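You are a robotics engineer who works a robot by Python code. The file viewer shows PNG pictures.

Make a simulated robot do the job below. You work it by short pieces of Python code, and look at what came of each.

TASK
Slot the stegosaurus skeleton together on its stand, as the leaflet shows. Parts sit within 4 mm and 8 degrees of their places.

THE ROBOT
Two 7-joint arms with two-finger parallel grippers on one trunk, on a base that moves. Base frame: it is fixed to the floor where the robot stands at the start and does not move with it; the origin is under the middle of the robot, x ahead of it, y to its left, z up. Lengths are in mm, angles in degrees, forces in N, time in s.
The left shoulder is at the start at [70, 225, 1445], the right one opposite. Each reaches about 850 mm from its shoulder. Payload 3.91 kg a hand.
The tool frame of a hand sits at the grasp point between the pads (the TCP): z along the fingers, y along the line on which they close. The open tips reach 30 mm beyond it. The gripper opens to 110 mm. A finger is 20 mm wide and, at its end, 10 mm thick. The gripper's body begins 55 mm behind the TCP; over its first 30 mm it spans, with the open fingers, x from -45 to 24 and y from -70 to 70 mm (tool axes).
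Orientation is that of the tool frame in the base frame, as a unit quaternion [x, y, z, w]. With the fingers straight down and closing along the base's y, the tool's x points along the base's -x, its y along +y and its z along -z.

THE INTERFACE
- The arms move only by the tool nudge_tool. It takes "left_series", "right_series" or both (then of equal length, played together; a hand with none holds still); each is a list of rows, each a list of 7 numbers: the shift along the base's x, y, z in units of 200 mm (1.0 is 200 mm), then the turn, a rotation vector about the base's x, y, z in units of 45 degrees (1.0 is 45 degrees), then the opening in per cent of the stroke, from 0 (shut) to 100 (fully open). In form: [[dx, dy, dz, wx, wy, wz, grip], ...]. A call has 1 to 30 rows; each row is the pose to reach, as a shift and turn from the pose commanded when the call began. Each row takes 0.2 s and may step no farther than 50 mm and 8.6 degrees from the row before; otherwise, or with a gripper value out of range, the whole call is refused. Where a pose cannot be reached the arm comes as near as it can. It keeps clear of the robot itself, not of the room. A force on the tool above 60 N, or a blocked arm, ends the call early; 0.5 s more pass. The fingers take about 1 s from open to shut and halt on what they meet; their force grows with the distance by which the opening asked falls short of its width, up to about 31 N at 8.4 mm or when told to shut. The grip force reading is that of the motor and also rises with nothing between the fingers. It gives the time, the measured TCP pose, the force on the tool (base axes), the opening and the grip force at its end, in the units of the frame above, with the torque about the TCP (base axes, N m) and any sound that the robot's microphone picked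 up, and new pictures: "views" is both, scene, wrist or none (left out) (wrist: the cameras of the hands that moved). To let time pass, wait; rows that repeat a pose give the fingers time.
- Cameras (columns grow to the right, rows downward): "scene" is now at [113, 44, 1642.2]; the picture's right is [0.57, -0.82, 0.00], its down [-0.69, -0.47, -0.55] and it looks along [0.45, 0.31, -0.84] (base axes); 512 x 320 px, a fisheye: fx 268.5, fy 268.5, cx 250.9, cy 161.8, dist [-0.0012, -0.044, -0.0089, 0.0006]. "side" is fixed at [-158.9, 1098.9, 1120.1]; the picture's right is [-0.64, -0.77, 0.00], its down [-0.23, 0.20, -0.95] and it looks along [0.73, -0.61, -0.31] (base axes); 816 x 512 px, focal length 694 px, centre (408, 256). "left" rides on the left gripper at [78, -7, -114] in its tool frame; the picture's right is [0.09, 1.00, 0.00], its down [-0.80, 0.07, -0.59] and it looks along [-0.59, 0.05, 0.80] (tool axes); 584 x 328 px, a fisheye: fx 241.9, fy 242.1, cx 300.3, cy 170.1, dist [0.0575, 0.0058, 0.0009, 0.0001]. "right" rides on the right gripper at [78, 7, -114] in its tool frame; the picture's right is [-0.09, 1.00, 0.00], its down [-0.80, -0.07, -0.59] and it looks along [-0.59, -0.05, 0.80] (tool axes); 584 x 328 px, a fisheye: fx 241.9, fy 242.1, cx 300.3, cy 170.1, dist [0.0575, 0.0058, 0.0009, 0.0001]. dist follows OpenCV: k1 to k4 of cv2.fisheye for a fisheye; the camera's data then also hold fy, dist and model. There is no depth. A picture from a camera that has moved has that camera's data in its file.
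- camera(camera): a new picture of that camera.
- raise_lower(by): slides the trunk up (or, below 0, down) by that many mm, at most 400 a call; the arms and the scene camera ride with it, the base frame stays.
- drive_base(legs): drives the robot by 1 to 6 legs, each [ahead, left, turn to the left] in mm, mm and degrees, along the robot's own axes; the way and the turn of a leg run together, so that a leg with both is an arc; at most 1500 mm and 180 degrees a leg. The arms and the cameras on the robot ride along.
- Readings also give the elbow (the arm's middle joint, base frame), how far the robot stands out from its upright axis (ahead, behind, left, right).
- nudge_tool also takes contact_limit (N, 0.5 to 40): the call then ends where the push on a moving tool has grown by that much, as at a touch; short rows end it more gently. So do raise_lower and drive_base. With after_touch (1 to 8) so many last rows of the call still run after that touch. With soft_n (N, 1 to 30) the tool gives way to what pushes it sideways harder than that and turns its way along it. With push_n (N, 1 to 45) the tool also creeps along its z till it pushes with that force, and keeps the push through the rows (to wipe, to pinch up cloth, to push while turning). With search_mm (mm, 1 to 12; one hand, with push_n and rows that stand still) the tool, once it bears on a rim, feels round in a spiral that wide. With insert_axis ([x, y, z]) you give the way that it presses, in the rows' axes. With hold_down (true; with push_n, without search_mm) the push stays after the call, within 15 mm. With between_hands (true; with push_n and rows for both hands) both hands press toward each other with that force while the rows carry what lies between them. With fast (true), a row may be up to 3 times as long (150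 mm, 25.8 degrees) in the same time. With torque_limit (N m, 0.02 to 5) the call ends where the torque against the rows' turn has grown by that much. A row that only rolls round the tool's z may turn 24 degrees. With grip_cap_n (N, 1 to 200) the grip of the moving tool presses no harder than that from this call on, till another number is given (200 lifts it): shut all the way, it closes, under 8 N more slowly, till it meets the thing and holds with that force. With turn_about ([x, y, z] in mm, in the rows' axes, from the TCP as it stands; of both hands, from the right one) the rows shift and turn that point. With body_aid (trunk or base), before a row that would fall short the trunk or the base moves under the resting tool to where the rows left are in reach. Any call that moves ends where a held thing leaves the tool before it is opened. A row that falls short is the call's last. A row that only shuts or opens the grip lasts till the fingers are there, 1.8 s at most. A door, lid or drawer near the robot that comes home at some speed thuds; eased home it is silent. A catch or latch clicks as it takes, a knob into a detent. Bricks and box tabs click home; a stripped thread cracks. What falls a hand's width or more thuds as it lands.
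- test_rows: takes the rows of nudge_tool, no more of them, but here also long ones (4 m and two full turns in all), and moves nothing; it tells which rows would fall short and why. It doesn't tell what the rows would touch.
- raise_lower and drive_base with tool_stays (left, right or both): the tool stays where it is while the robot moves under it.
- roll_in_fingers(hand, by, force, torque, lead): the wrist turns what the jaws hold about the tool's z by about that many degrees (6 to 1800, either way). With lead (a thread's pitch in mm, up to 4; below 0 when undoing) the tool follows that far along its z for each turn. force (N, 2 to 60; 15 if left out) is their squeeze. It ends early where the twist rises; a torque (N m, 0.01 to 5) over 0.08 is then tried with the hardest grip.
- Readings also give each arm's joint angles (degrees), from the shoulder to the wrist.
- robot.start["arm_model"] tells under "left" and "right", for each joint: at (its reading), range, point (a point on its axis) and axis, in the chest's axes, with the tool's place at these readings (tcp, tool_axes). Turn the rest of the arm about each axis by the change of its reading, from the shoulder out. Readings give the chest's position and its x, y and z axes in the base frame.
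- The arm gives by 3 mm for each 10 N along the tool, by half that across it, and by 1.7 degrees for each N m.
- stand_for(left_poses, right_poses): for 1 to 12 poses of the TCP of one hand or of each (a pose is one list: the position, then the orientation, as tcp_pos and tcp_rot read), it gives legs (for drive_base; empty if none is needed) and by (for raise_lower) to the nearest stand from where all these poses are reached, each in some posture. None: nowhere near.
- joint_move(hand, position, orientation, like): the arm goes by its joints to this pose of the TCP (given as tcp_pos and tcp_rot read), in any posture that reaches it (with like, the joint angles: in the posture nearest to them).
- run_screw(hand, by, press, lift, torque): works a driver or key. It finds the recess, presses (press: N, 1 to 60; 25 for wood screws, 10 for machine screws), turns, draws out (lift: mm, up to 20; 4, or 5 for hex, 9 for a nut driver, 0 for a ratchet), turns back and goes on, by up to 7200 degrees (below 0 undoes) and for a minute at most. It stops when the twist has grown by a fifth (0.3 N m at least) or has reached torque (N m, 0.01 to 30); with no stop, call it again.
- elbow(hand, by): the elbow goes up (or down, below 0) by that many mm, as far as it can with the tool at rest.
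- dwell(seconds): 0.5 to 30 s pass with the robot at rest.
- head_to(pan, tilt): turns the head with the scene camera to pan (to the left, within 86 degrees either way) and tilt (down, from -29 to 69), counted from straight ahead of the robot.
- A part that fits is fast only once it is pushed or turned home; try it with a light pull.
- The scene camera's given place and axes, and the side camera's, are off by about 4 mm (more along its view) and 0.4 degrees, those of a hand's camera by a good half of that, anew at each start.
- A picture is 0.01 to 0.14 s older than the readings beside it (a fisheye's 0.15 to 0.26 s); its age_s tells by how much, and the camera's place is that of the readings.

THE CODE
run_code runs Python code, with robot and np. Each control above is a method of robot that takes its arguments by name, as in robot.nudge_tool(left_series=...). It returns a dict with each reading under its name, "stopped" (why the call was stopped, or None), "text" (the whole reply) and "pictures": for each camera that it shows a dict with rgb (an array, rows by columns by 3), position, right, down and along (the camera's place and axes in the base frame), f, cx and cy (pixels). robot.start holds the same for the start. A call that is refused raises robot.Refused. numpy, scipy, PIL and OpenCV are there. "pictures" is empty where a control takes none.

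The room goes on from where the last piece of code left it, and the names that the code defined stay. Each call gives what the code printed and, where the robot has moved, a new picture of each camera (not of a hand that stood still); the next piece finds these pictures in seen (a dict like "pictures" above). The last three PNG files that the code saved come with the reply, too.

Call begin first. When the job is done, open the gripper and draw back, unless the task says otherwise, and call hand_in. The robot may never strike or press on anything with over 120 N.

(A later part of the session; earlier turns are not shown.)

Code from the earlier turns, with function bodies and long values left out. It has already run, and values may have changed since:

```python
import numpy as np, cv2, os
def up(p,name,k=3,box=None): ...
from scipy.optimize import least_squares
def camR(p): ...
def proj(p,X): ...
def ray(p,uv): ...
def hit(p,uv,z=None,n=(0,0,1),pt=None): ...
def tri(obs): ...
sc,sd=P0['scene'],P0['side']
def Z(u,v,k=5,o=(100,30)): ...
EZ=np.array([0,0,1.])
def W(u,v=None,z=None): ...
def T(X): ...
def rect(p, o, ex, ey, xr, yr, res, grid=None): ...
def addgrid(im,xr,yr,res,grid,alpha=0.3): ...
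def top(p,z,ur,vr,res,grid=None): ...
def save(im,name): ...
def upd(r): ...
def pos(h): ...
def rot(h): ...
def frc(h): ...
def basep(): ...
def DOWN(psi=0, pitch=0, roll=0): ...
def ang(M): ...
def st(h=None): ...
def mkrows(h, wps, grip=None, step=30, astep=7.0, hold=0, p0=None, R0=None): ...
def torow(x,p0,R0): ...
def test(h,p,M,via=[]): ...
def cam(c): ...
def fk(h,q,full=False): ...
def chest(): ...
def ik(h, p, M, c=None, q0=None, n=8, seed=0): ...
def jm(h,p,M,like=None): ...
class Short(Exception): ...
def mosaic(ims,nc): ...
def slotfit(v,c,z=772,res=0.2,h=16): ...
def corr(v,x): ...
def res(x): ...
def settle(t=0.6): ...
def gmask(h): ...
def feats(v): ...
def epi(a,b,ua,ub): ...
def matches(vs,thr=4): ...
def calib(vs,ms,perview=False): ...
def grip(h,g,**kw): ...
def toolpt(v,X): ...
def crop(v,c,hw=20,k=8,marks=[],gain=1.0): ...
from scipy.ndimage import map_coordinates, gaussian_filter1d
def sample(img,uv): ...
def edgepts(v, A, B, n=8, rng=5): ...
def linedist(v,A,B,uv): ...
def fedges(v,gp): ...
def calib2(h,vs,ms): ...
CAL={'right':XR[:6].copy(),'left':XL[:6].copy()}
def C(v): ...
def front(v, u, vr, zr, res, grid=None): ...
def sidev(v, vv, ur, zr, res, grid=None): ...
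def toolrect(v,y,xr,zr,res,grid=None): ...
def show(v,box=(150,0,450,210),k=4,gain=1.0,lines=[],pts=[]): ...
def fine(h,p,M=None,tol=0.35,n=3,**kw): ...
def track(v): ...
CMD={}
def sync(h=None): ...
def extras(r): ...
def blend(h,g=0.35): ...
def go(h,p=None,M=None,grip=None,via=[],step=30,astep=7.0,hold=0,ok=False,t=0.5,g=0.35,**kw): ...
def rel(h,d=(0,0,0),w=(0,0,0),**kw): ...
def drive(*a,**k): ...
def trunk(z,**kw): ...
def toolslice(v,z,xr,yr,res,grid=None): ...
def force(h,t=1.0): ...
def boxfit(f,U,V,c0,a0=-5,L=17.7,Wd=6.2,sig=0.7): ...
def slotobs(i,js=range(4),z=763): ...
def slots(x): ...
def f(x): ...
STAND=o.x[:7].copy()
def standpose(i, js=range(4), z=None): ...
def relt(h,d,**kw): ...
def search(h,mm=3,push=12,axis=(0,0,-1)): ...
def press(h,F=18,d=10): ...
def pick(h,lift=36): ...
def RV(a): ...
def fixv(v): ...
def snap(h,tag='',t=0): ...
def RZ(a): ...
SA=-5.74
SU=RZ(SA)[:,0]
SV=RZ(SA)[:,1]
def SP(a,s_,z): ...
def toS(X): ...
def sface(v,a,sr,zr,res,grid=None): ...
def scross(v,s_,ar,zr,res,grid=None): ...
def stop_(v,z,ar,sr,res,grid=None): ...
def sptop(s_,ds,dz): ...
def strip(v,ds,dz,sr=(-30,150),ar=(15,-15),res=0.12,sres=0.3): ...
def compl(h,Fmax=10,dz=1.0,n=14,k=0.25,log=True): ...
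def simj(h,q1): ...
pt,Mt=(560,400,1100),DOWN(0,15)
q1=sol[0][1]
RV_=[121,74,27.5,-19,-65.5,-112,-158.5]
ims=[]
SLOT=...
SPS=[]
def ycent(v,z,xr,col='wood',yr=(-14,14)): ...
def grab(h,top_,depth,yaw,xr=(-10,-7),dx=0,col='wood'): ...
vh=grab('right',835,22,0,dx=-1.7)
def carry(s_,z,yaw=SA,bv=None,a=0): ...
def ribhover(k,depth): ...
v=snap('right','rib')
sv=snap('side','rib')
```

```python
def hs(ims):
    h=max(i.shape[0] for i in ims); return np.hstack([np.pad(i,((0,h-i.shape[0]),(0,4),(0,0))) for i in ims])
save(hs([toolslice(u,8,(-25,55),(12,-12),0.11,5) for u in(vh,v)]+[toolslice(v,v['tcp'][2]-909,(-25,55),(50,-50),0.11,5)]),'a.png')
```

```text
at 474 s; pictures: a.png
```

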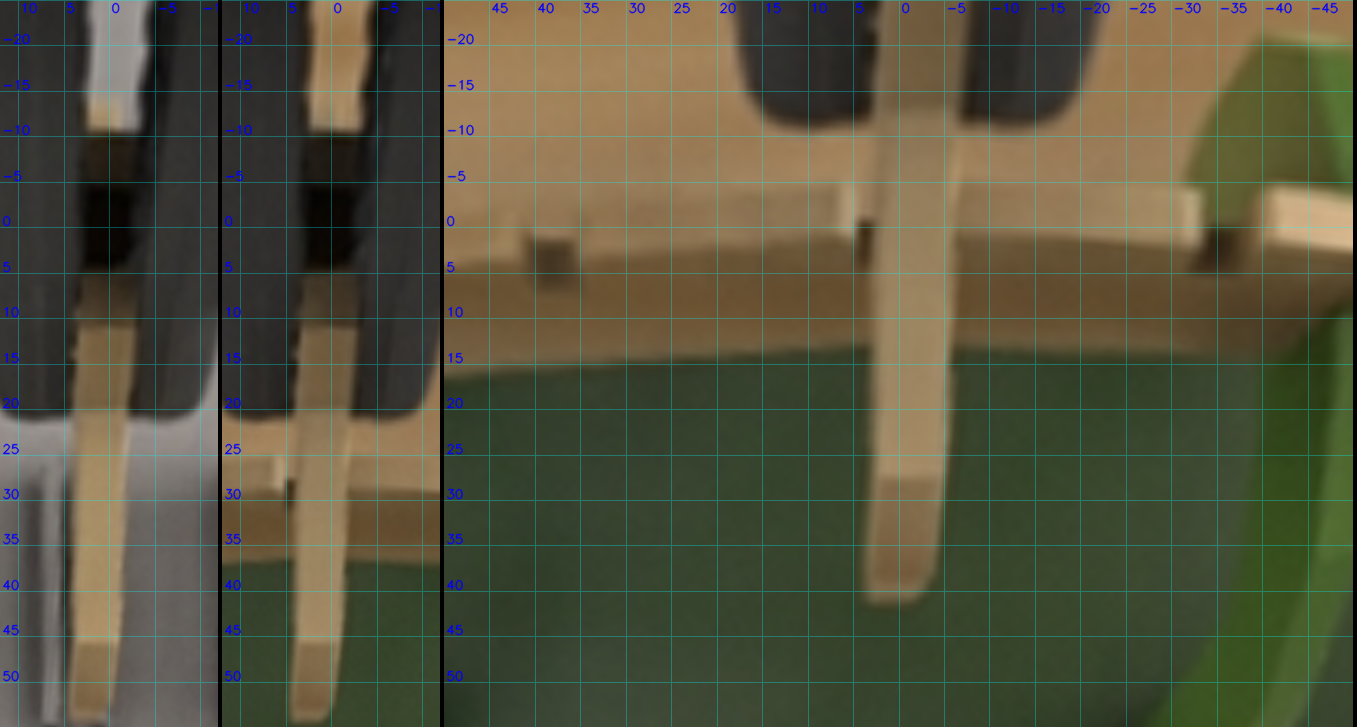

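```python
def rels(a,s_,z=0,**kw): return rel('right',SU*a+SV*s_+EZ*z,**kw)
rels(2.6,1.4,-9,contact_limit=2,g=0)
sv=snap('side','rib'); i1=sv['rgb'].copy()
z0=CMD['right'][0][2]
r=rel('right',(0,0,-36),step=1.5,contact_limit=3,ok=True,g=0); print(z0,toS(pos('right')),force('right'))
sv=snap('side','rib')
def zoom(im,box,k=8,gain=1.3):
    im=im['rgb'] if isinstance(im,dict) else im
    return cv2.resize(np.clip(im[box[1]:box[3],box[0]:box[2]]*gain,0,255).astype(np.uint8),None,fx=k,fy=k,interpolation=cv2.INTER_CUBIC)
save(hs([zoom(i,(350,180,420,270)) for i in(i1,sv)]),'a.png')
```

```text
> ["stopped in row 22 (right hand): the force on the tool changed by as much as was asked; the commanded pose now lies on the row's line, as far along as the tool got"]
975.87 [  1.51 -17.2  944.6 ] (array([-0.11, -0.14,  0.92]), array([-0.  ,  0.01, -0.01]))
at 482 s; pictures: scene, right, side, a.png
```

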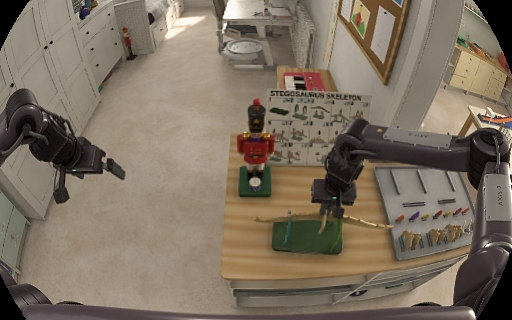

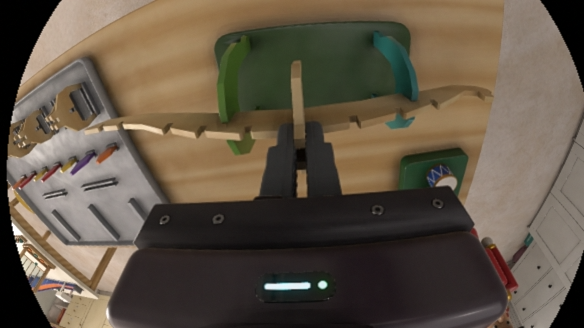

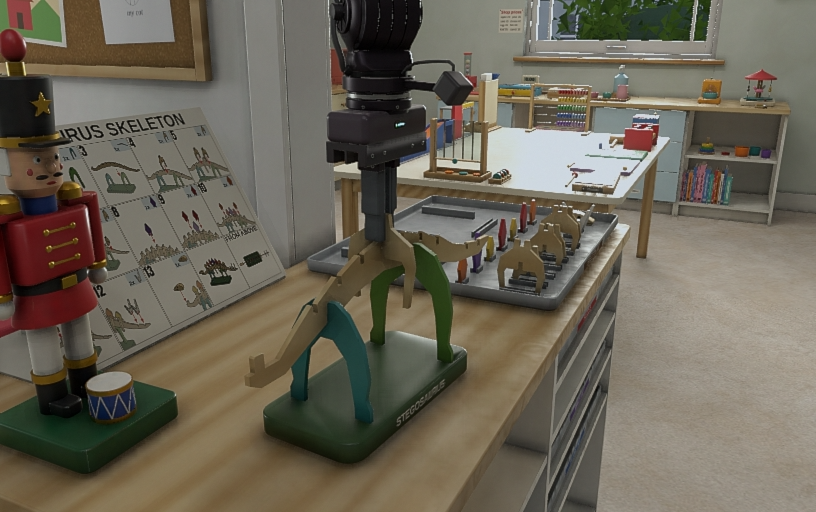

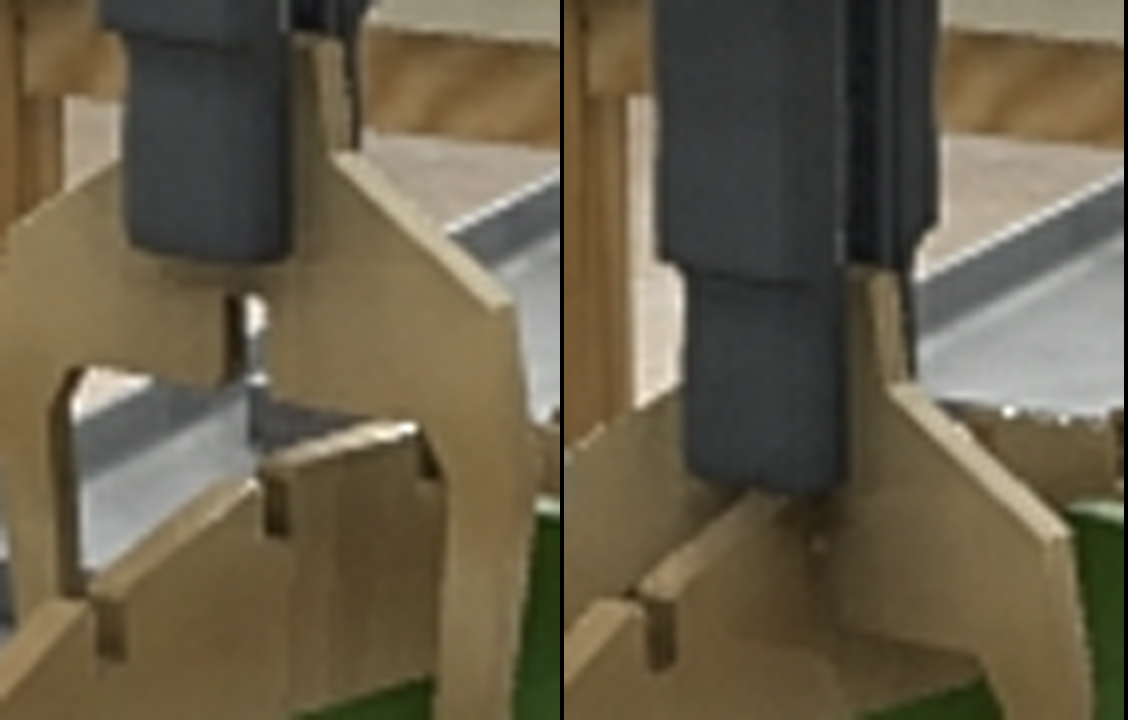

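```python
grip('right',13); s2=snap('side','rib')
rel('right',(0,0,45),step=8); s3=snap('side','rib'); v=snap('right','rib')
save(hs([zoom(i,(350,195,425,285),7) for i in(sv,s2,s3)]),'a.png')
```

```text
at 486 s; pictures: scene, right, side, a.png
```

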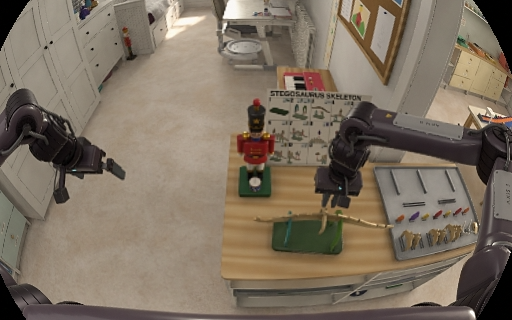

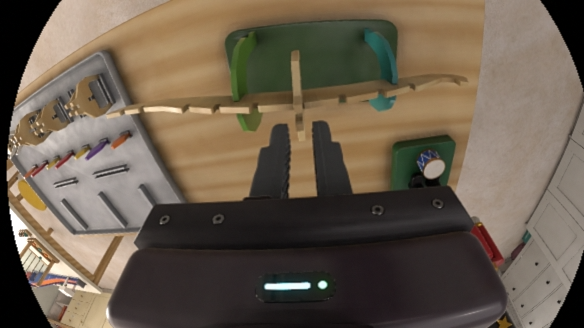

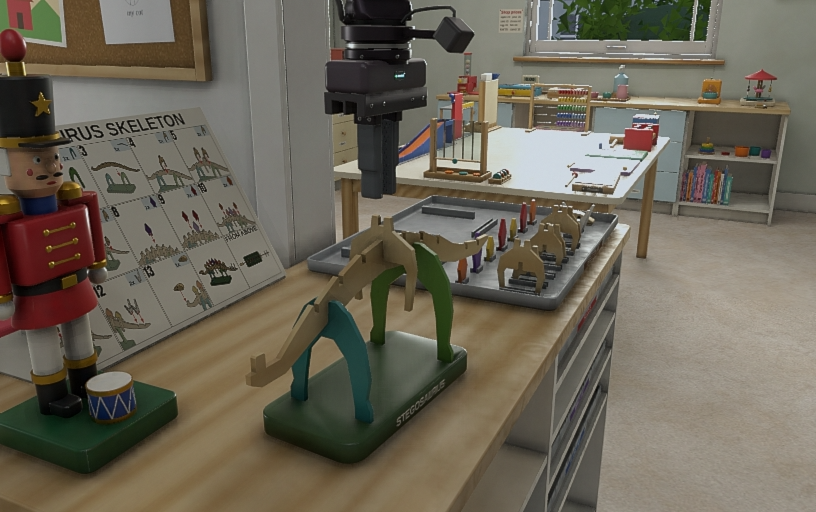

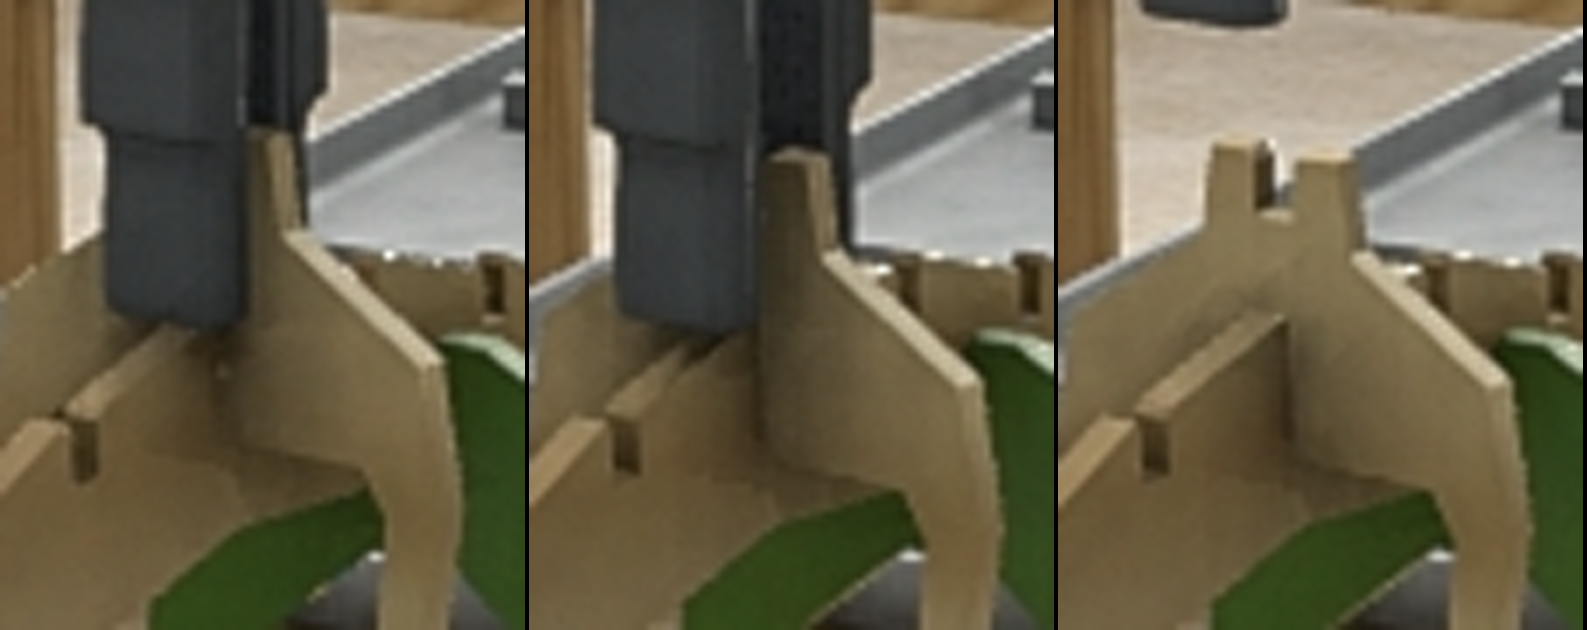

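```python
def Zm(x,y,k,o): return ((x+.5)/k-.5+o[0],(y+.5)/k-.5+o[1])
pp=[(SP(-3,SLOT[k][0],SLOT[k][1]),Zm(*c,4,(230,200))) for k,c in {1:(347,450),2:(445,335),3:(535,250),4:(618,188),5:(696,158),6:(765,157),7:(831,170),8:(943,190)}.items()]
X=slots(STAND)
pp+=[(X[0],Zm(156,305,8,(280,360))),(X[1],Zm(673,480,8,(280,360))),(X[2],Zm(222,258,8,(350,310))),(X[3],Zm(762,402,8,(350,310)))]
Xs=np.array([p for p,_ in pp]); us=np.array([u for _,u in pp])
o=least_squares(lambda x:np.r_[(proj(corr(sd,x),W(Xs))-us).ravel()/.4,x[:3]/[4,4,8],x[3:]/.5],np.zeros(6)); print(o.x,(o.fun[:-6]*.4).reshape(-1,2).T)
CAL['side']=o.x.copy()
def show_side(v): return C(v)
RIB={0:(117.9,827),1:(71.7,802.5),2:(25.5,839),3:(-20.7,814),4:(-66.9,802.5),5:(-113.1,827),6:(-159.3,814)}
def fetch(k,depth):
    p=CMD['right'][0].copy(); p[2]=1075
    go('right',p,None,grip=24); drive(150,RIB[k][0]+225)
    go('right',(579,RIB[k][0],1000),DOWN(0)); go('right',(579,RIB[k][0],RIB[k][1]+48),DOWN(0),step=20)
    go('right',(579,RIB[k][0],RIB[k][1]+48),DOWN(0))
    return grab('right',RIB[k][1],depth,0)
def look(k,vh,depth,name='a.png'):
    v=snap('right','rib'); sv=snap('side','rib'); s0,zb=SLOT[k]; print(v['id'],toS(v['tcp']),ang(v['R']))
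    # wrist picture on the spine's near face, in tool axes relative to the TCP
    save(hs([toolslice(u,30-depth,(-25,55),(10,-10),0.13,5) for u in(vh,v)]+[toolslice(v,v['tcp'][2]-zb-10,(-20,50),(45,-45),0.12,5),scross(sv,s0+3,(-25,25),(zb-10,zb+80),0.14,5)]),name)
    return v,sv
vh=fetch(0,20); carry(SLOT[3][0],ribhover(3,20)-4); v,sv=look(3,vh,20)
```

```text
[-1.14 11.03  9.32 -0.31 -0.24 -0.09] [[-0.   -0.19 -0.03  0.04 -0.12  0.35  0.03  0.53 -0.78  0.65 -0.74  0.29]
 [ 0.78  0.53 -0.15 -0.1   0.35 -0.23  0.3   0.06 -0.24 -0.66 -0.1  -0.52]]
edges -3.5 2.4
edges -3.1 2.5 [578.78 117.39 838.28]
grip 5.4 30.8 [-0.25 -1.11  0.14]
[-0.04 -0.11 -0.24]
122 [ -1.43  21.68 977.08] [-5.5  -0.1  -0.07]
at 521 s; pictures: scene, right, left, side, a.png
```

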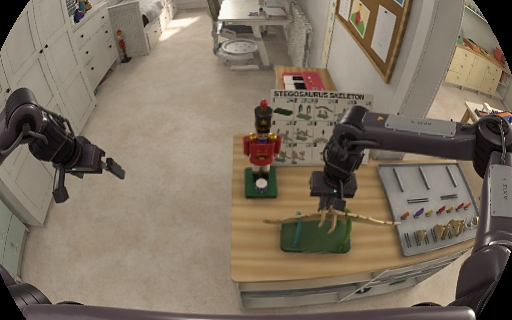

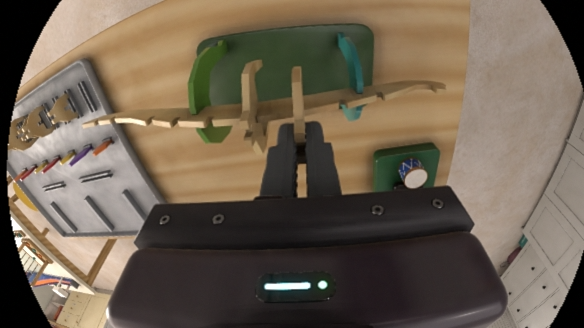

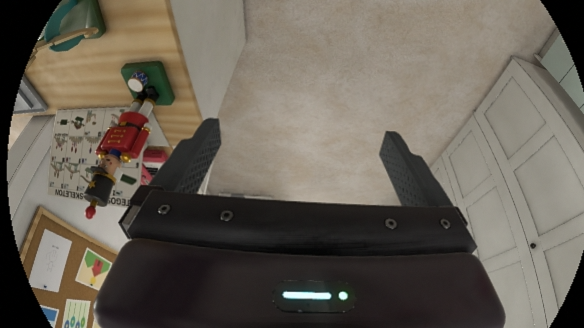

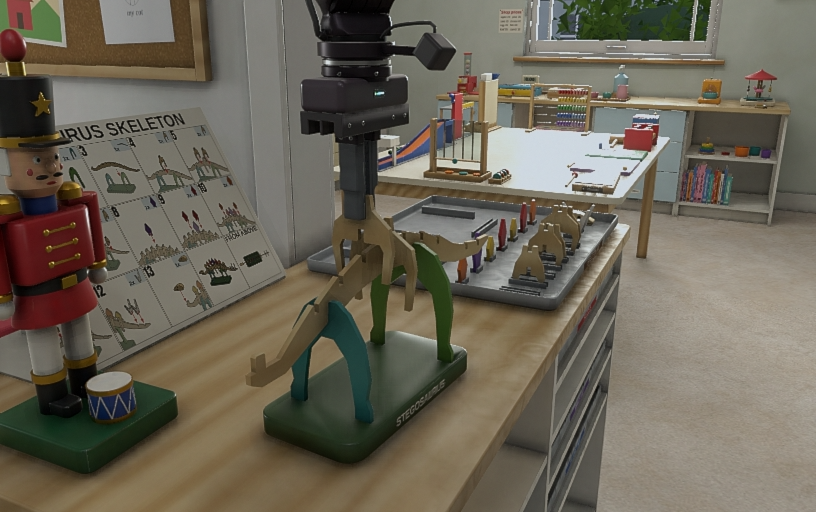

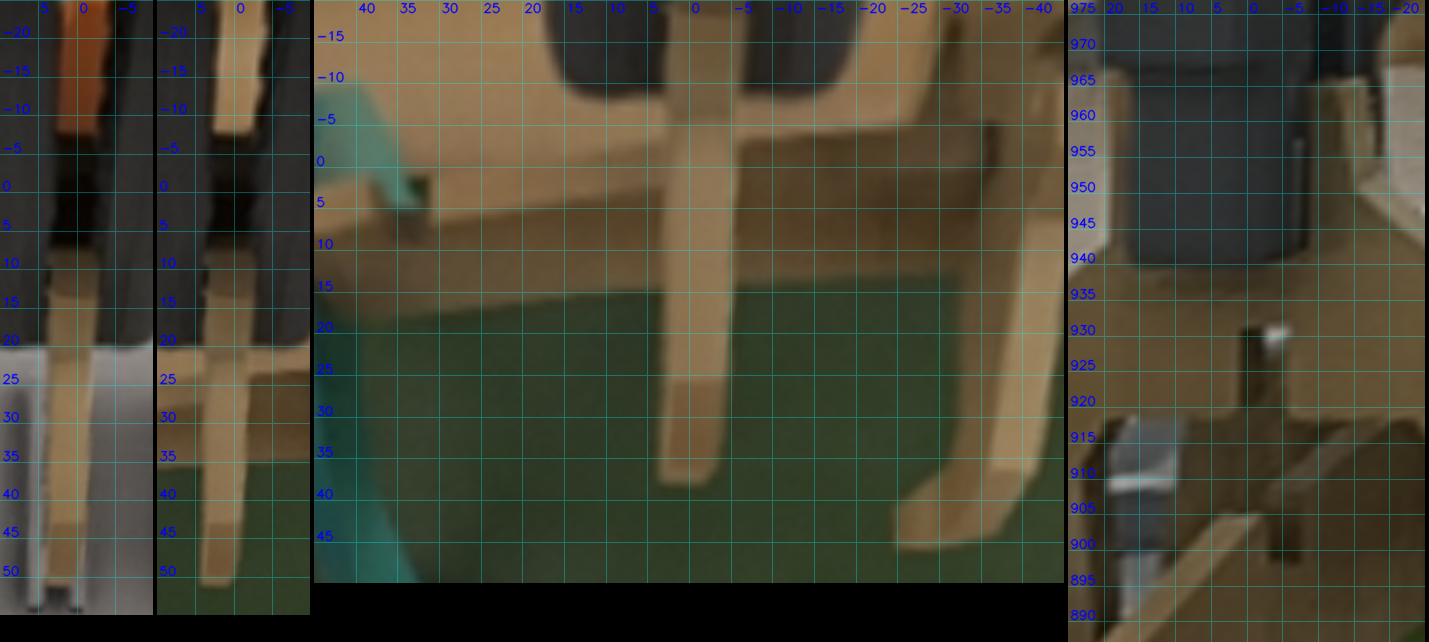

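```python
def insert_rib(k,depth,da,ds_,cl=2.5):
    s0,zb=SLOT[k]; zseat=zb+35+30-depth
    rels(da,ds_,0,g=0)
    z0=CMD['right'][0][2]
    r=rel('right',(0,0,zseat-3-z0),step=1.5,contact_limit=cl,ok=True,g=0); z=pos('right')[2]
    print('above seat by',round(z-zseat,1),toS(pos('right')),force('right',.6)[0]); return z-zseat
def boxat(X,hw=40,up_=50,dn=45):
    c=proj(C(snap_side),W(X))[0].round().astype(int); return (c[0]-hw,c[1]-up_,c[0]+hw,c[1]+dn)
snap_side=sv
def release(X,g=13,rise=45,name='b.png'):
    s1=snap('side'); rel('right',(0,0,1.0),g=0,t=0); grip('right',g); rel('right',(0,0,rise),step=8); s3=snap('side')
    b=boxat(X); save(hs([zoom(i,b,6) for i in(s1,s3)]),name)
e=insert_rib(3,20,2.7,-1.0)
if e<6: release(SP(0,SLOT[3][0],SLOT[3][1]+10))
```

```text
> ["stopped in row 26 (right hand): the force on the tool changed by as much as was asked; the commanded pose now lies on the row's line, as far along as the tool got"]
above seat by -0.4 [  3.53  20.06 941.6 ] [-0.15 -0.06 -0.23]
at 533 s; pictures: scene, right, side, b.png
```

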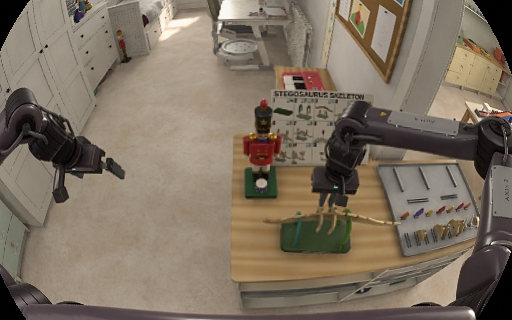

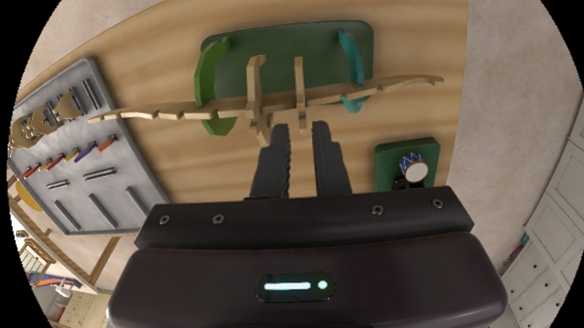

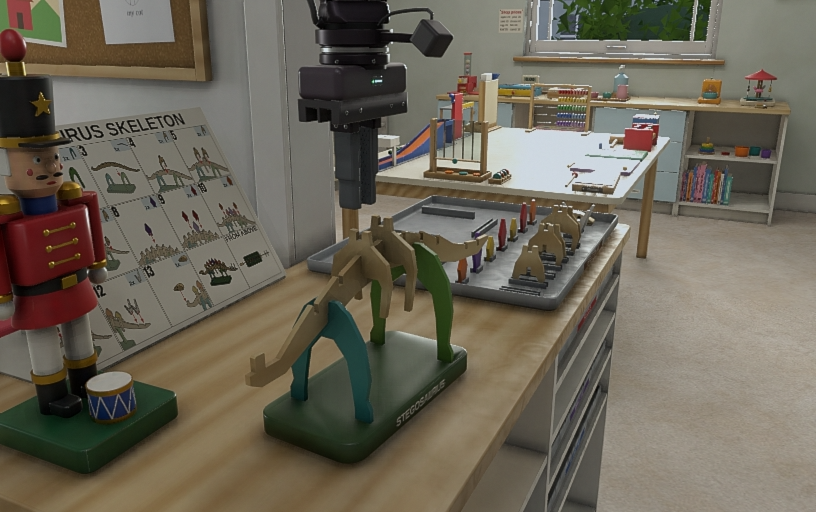

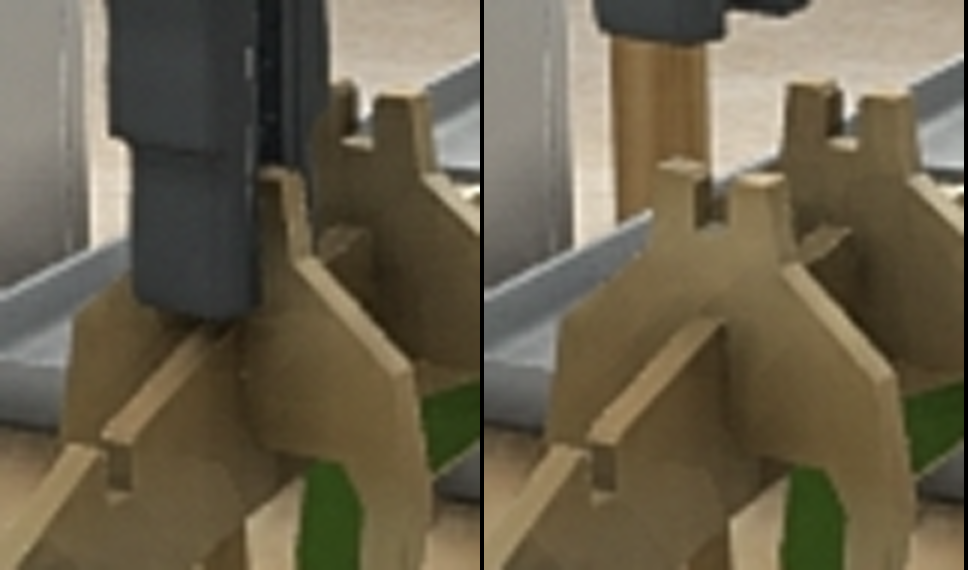

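```python
def fetch(k,depth,u=576.5):
    p=CMD['right'][0].copy(); p[2]=1075
    go('right',p,None,grip=24); drive(150,RIB[k][0]+225)
    go('right',(u,RIB[k][0],1000),DOWN(0)); go('right',(u,RIB[k][0],RIB[k][1]+48),DOWN(0),step=20)
    go('right',(u,RIB[k][0],RIB[k][1]+48),DOWN(0))
    return grab('right',RIB[k][1],depth,0)
vh=fetch(5,20); carry(SLOT[5][0],ribhover(5,20)-4); v,sv=look(5,vh,20)
```

```text
edges -3.6 2.4
edges -3.3 2.7 [ 576.72 -113.31  835.56]
grip 5.6 30.7 [-0.11 -0.83  0.32]
[-0.24 -0.2  -0.13]
129 [  0.18 -56.65 982.79] [-5.64  0.29  0.08]
at 568 s; pictures: scene, right, left, side, a.png
```

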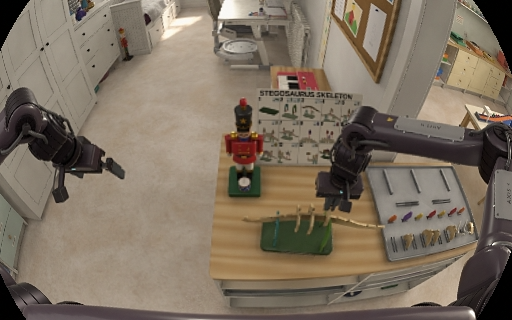

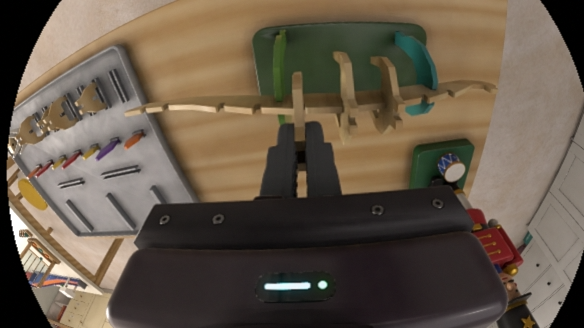

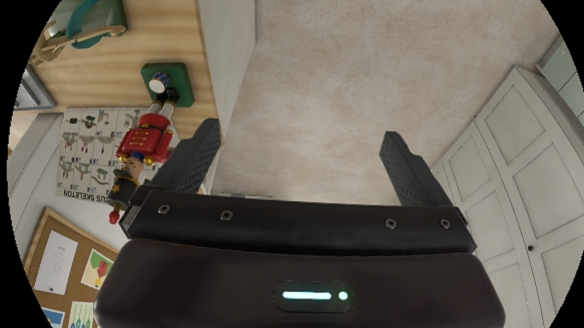

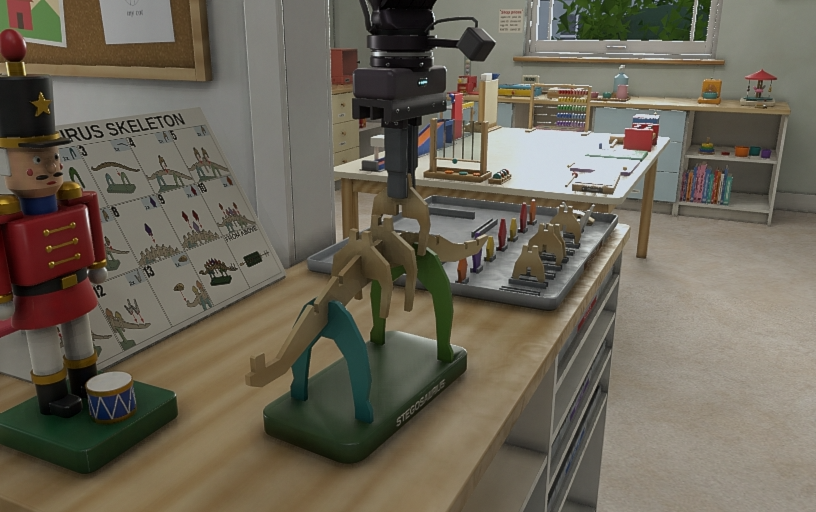

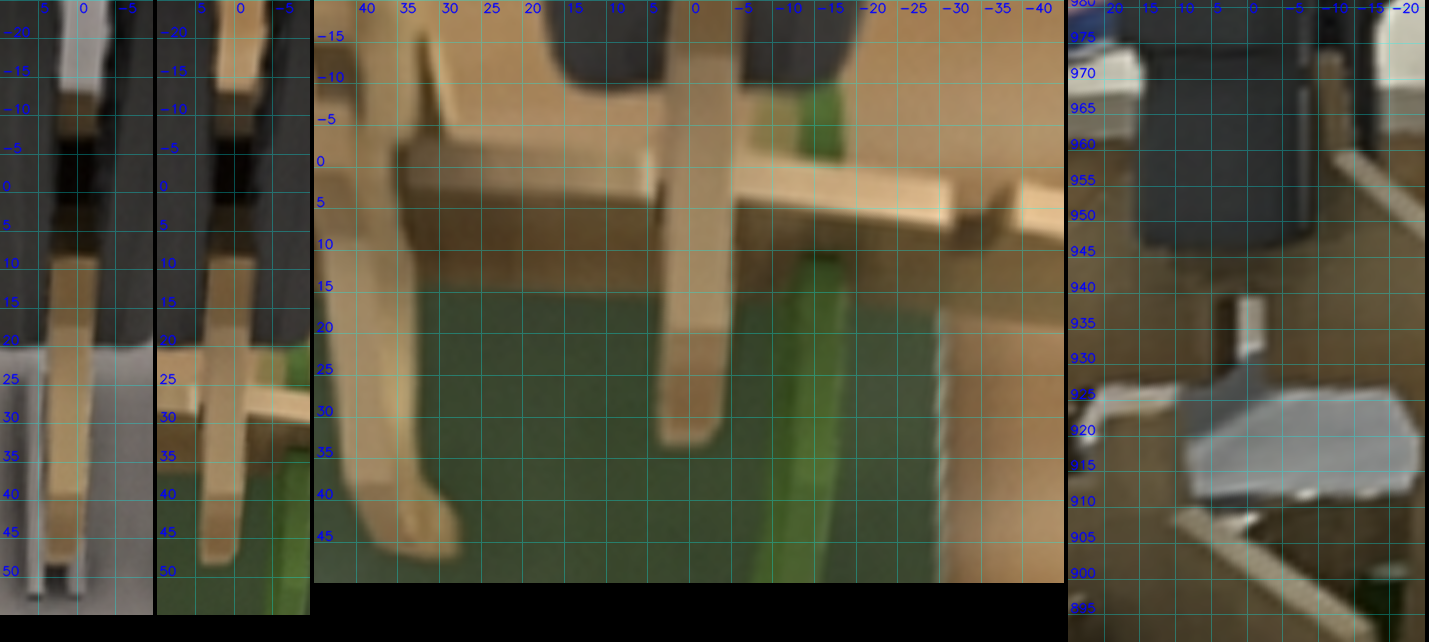

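```python
e=insert_rib(5,20,-1.5,0.3)
if e<6: release(SP(0,SLOT[5][0],SLOT[5][1]+10))
```

```text
above seat by -2.4 [ -0.62 -57.28 943.6 ] [0.05 0.4  0.88]
at 580 s; pictures: scene, right, side, b.png
```

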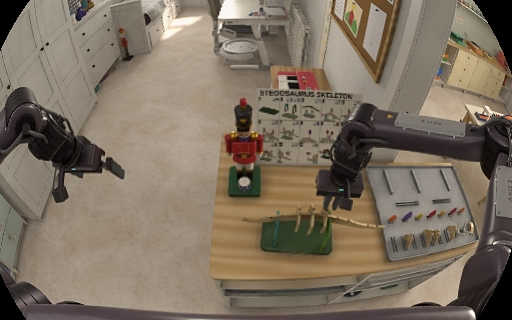

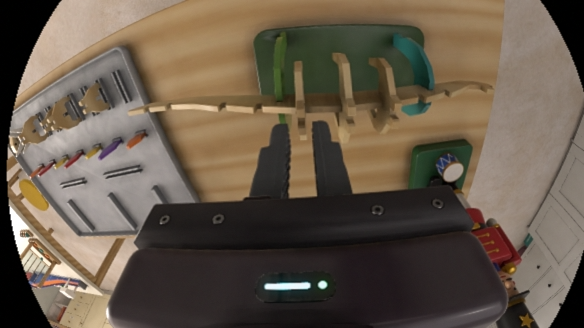

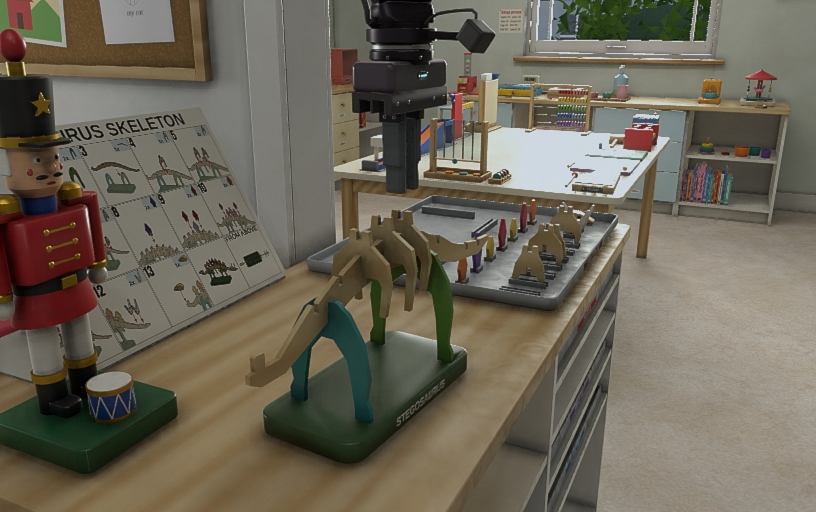

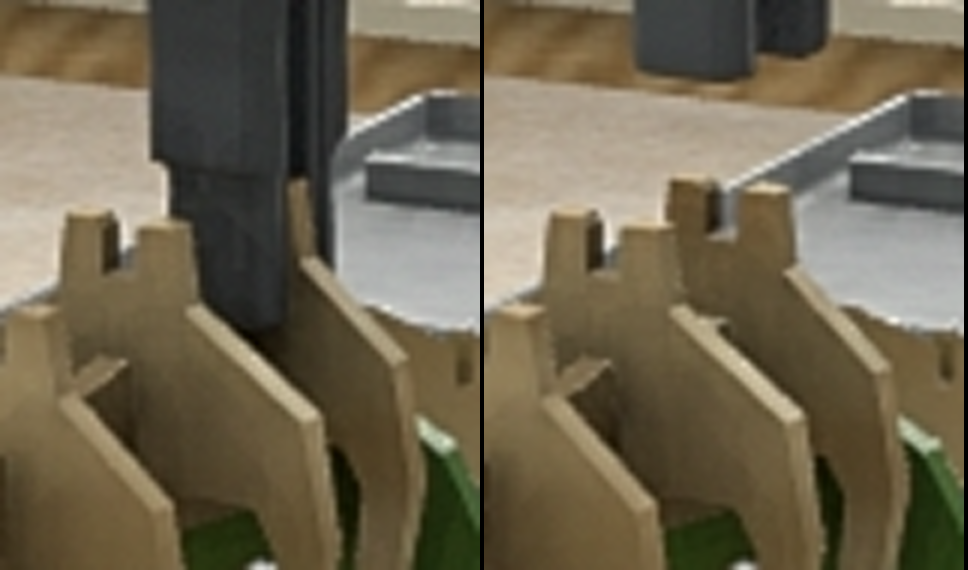

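```python
for k in RIB: RIB[k]=(RIB[k][0],RIB[k][1]+2.5)
vh=fetch(3,18,577.5); carry(SLOT[2][0],ribhover(2,18)-4); v,sv=look(2,vh,18)
```

```text
edges -3.8 2.3
edges -3.0 2.4 [577.02 -21.09 827.91]
grip 5.3 30.9 [ 0.22 -0.29  0.04]
[0.38 0.01 0.04]
136 [  0.2   57.18 968.89] [-5.74  0.27 -0.12]
at 616 s; pictures: scene, right, left, side, a.png
```

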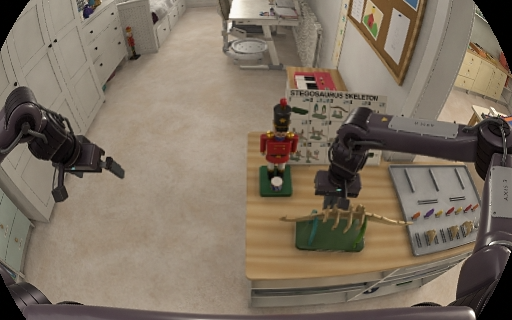

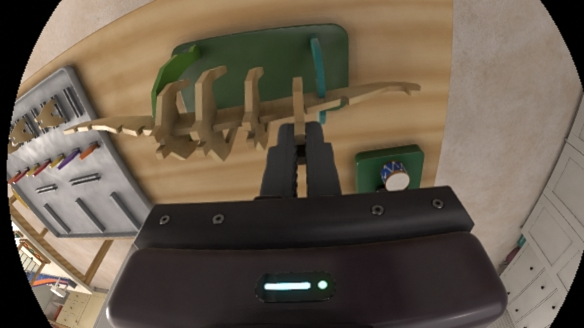

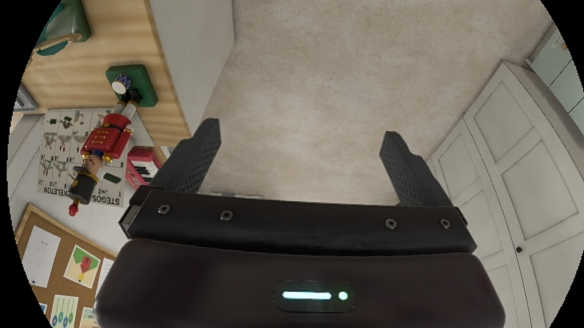

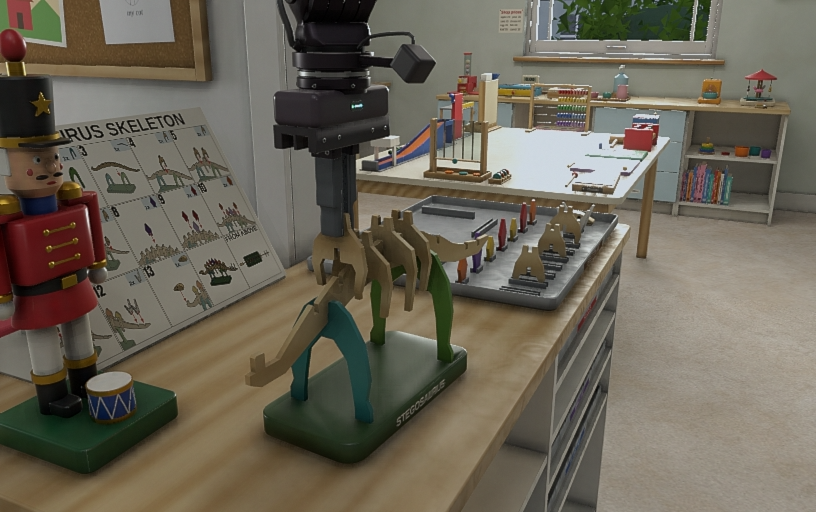

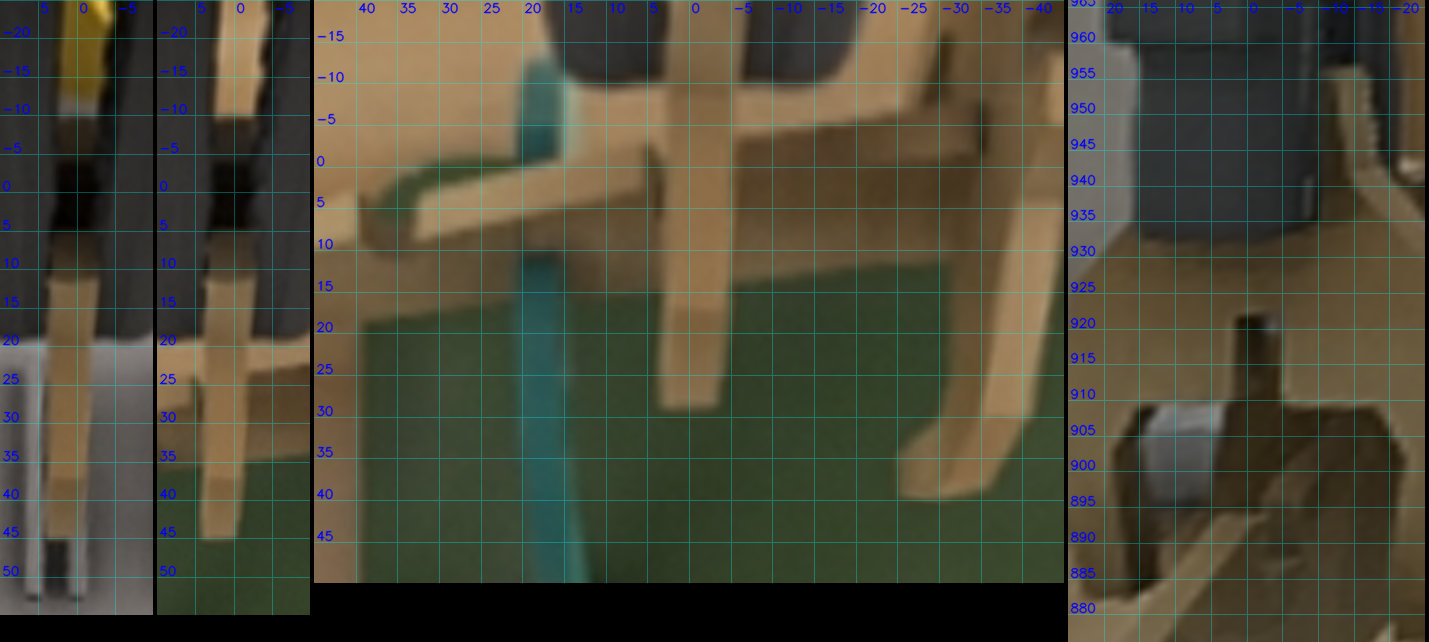

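```python
e=insert_rib(2,19,1.4,1.0)
if e<6:
    release(SP(0,SLOT[2][0],SLOT[2][1]+10))
    vh=fetch(6,18,577.5); carry(SLOT[6][0],ribhover(6,18)-4); v,sv=look(6,vh,20)
```

```text
> ["stopped in row 27 (right hand): the force on the tool changed by as much as was asked; the commanded pose now lies on the row's line, as far along as the tool got"]
above seat by -0.4 [  2.17  57.33 931.6 ] [0.01 0.39 0.01]
edges -3.3 2.9
edges -2.5 3.2 [ 576.22 -158.99  829.97]
grip 5.7 30.8 [-0.03  0.07 -0.09]
[0.04 0.04 0.1 ]
143 [  0.32 -94.69 975.88] [-5.57  0.21  0.15]
at 664 s; pictures: scene, right, left, side, b.png, a.png
```

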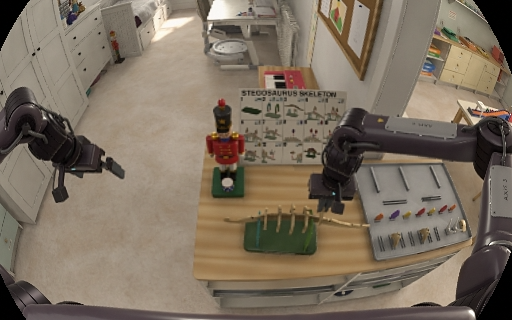

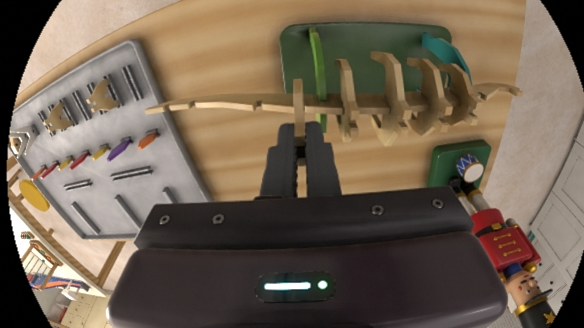

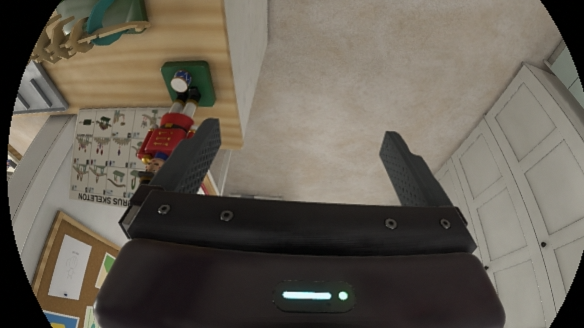

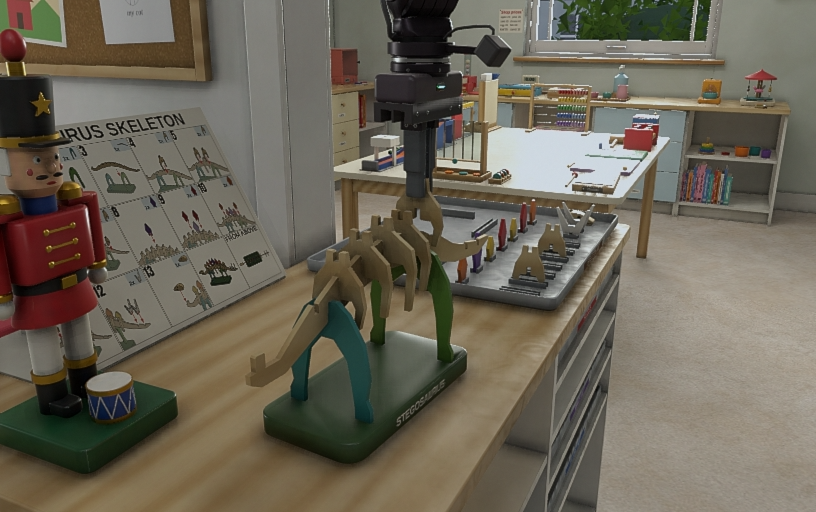

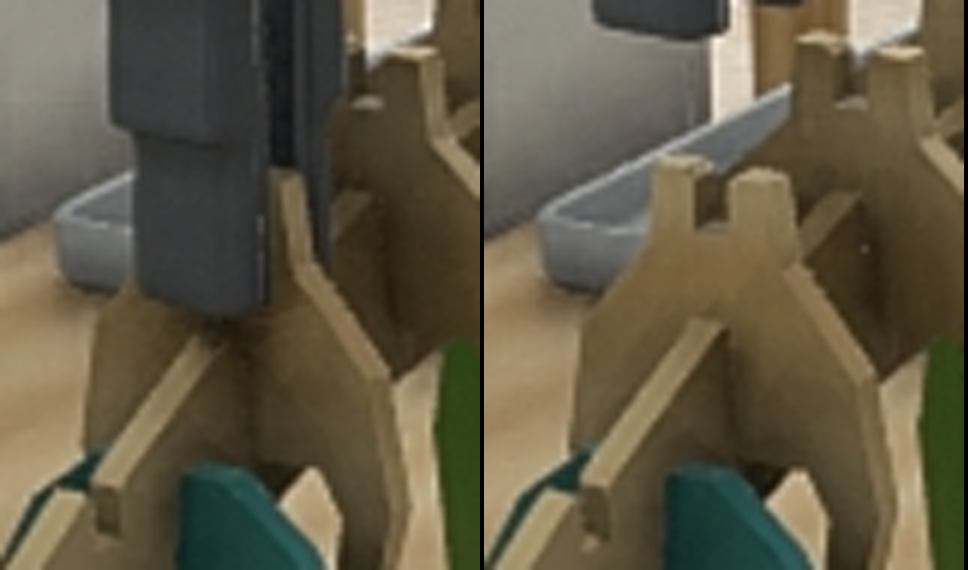

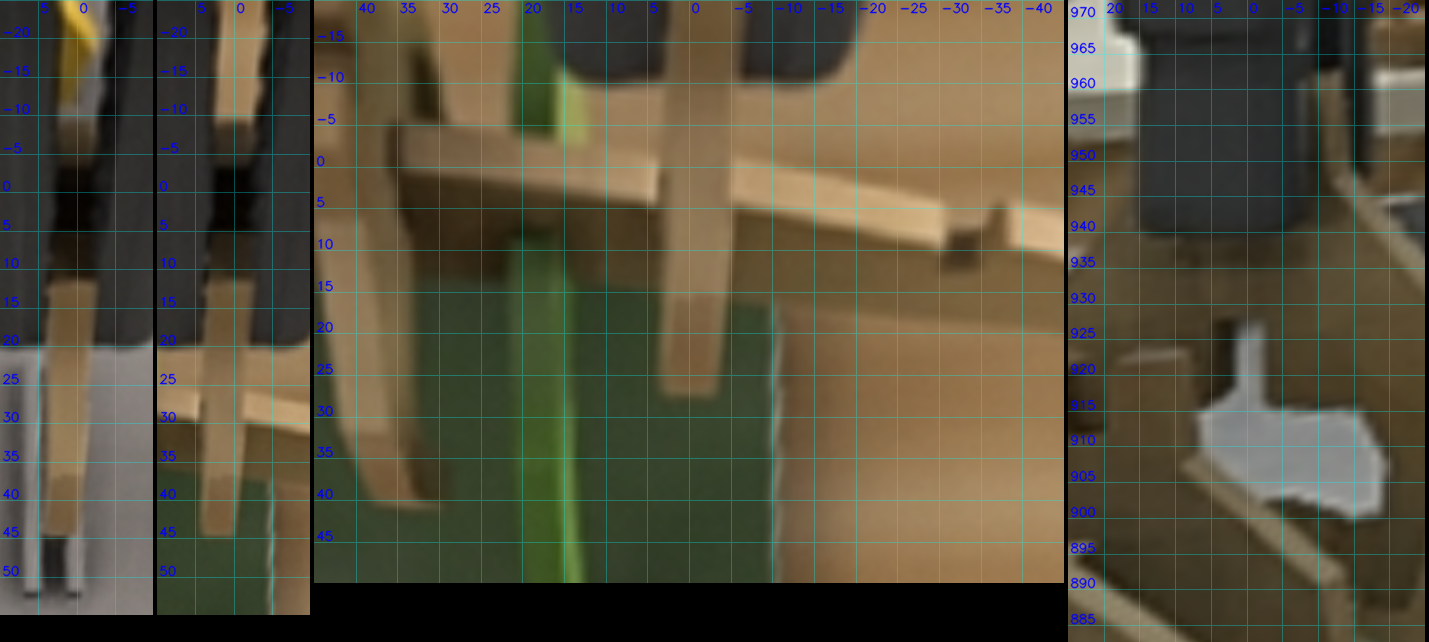

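```python
def insert_rib(k,depth,da,ds_,cl=2.0,short=2.0):
    s0,zb=SLOT[k]; zseat=zb+35+30-depth
    rels(da,ds_,0,g=0)
    z0=CMD['right'][0][2]
    r=rel('right',(0,0,zseat+short-z0),step=1.5,contact_limit=cl,ok=True,g=0); z=pos('right')[2]
    print('above seat by',round(z-zseat,1),toS(pos('right')),force('right',.6)[0]); return z-zseat
e=insert_rib(6,18.5,-1.2,-0.3,short=1)
if e<6:
    release(SP(0,SLOT[6][0],SLOT[6][1]+10))
    vh=fetch(1,17,577.5); carry(SLOT[1][0],ribhover(1,17)-4); v,sv=look(1,vh,18)
```

```text
above seat by 1.2 [ -0.71 -94.16 940.2 ] [-0.02 -0.24 -0.06]
edges -3.6 2.2
edges -2.3 2.9 [577.77  71.49 819.08]
grip 5.4 31.3 [-0.3  -1.04  0.1 ]
[-0.23  0.03 -0.09]
150 [  0.45  95.71 952.32] [-5.63  0.02  0.15]
at 711 s; pictures: scene, right, left, side, b.png, a.png
```

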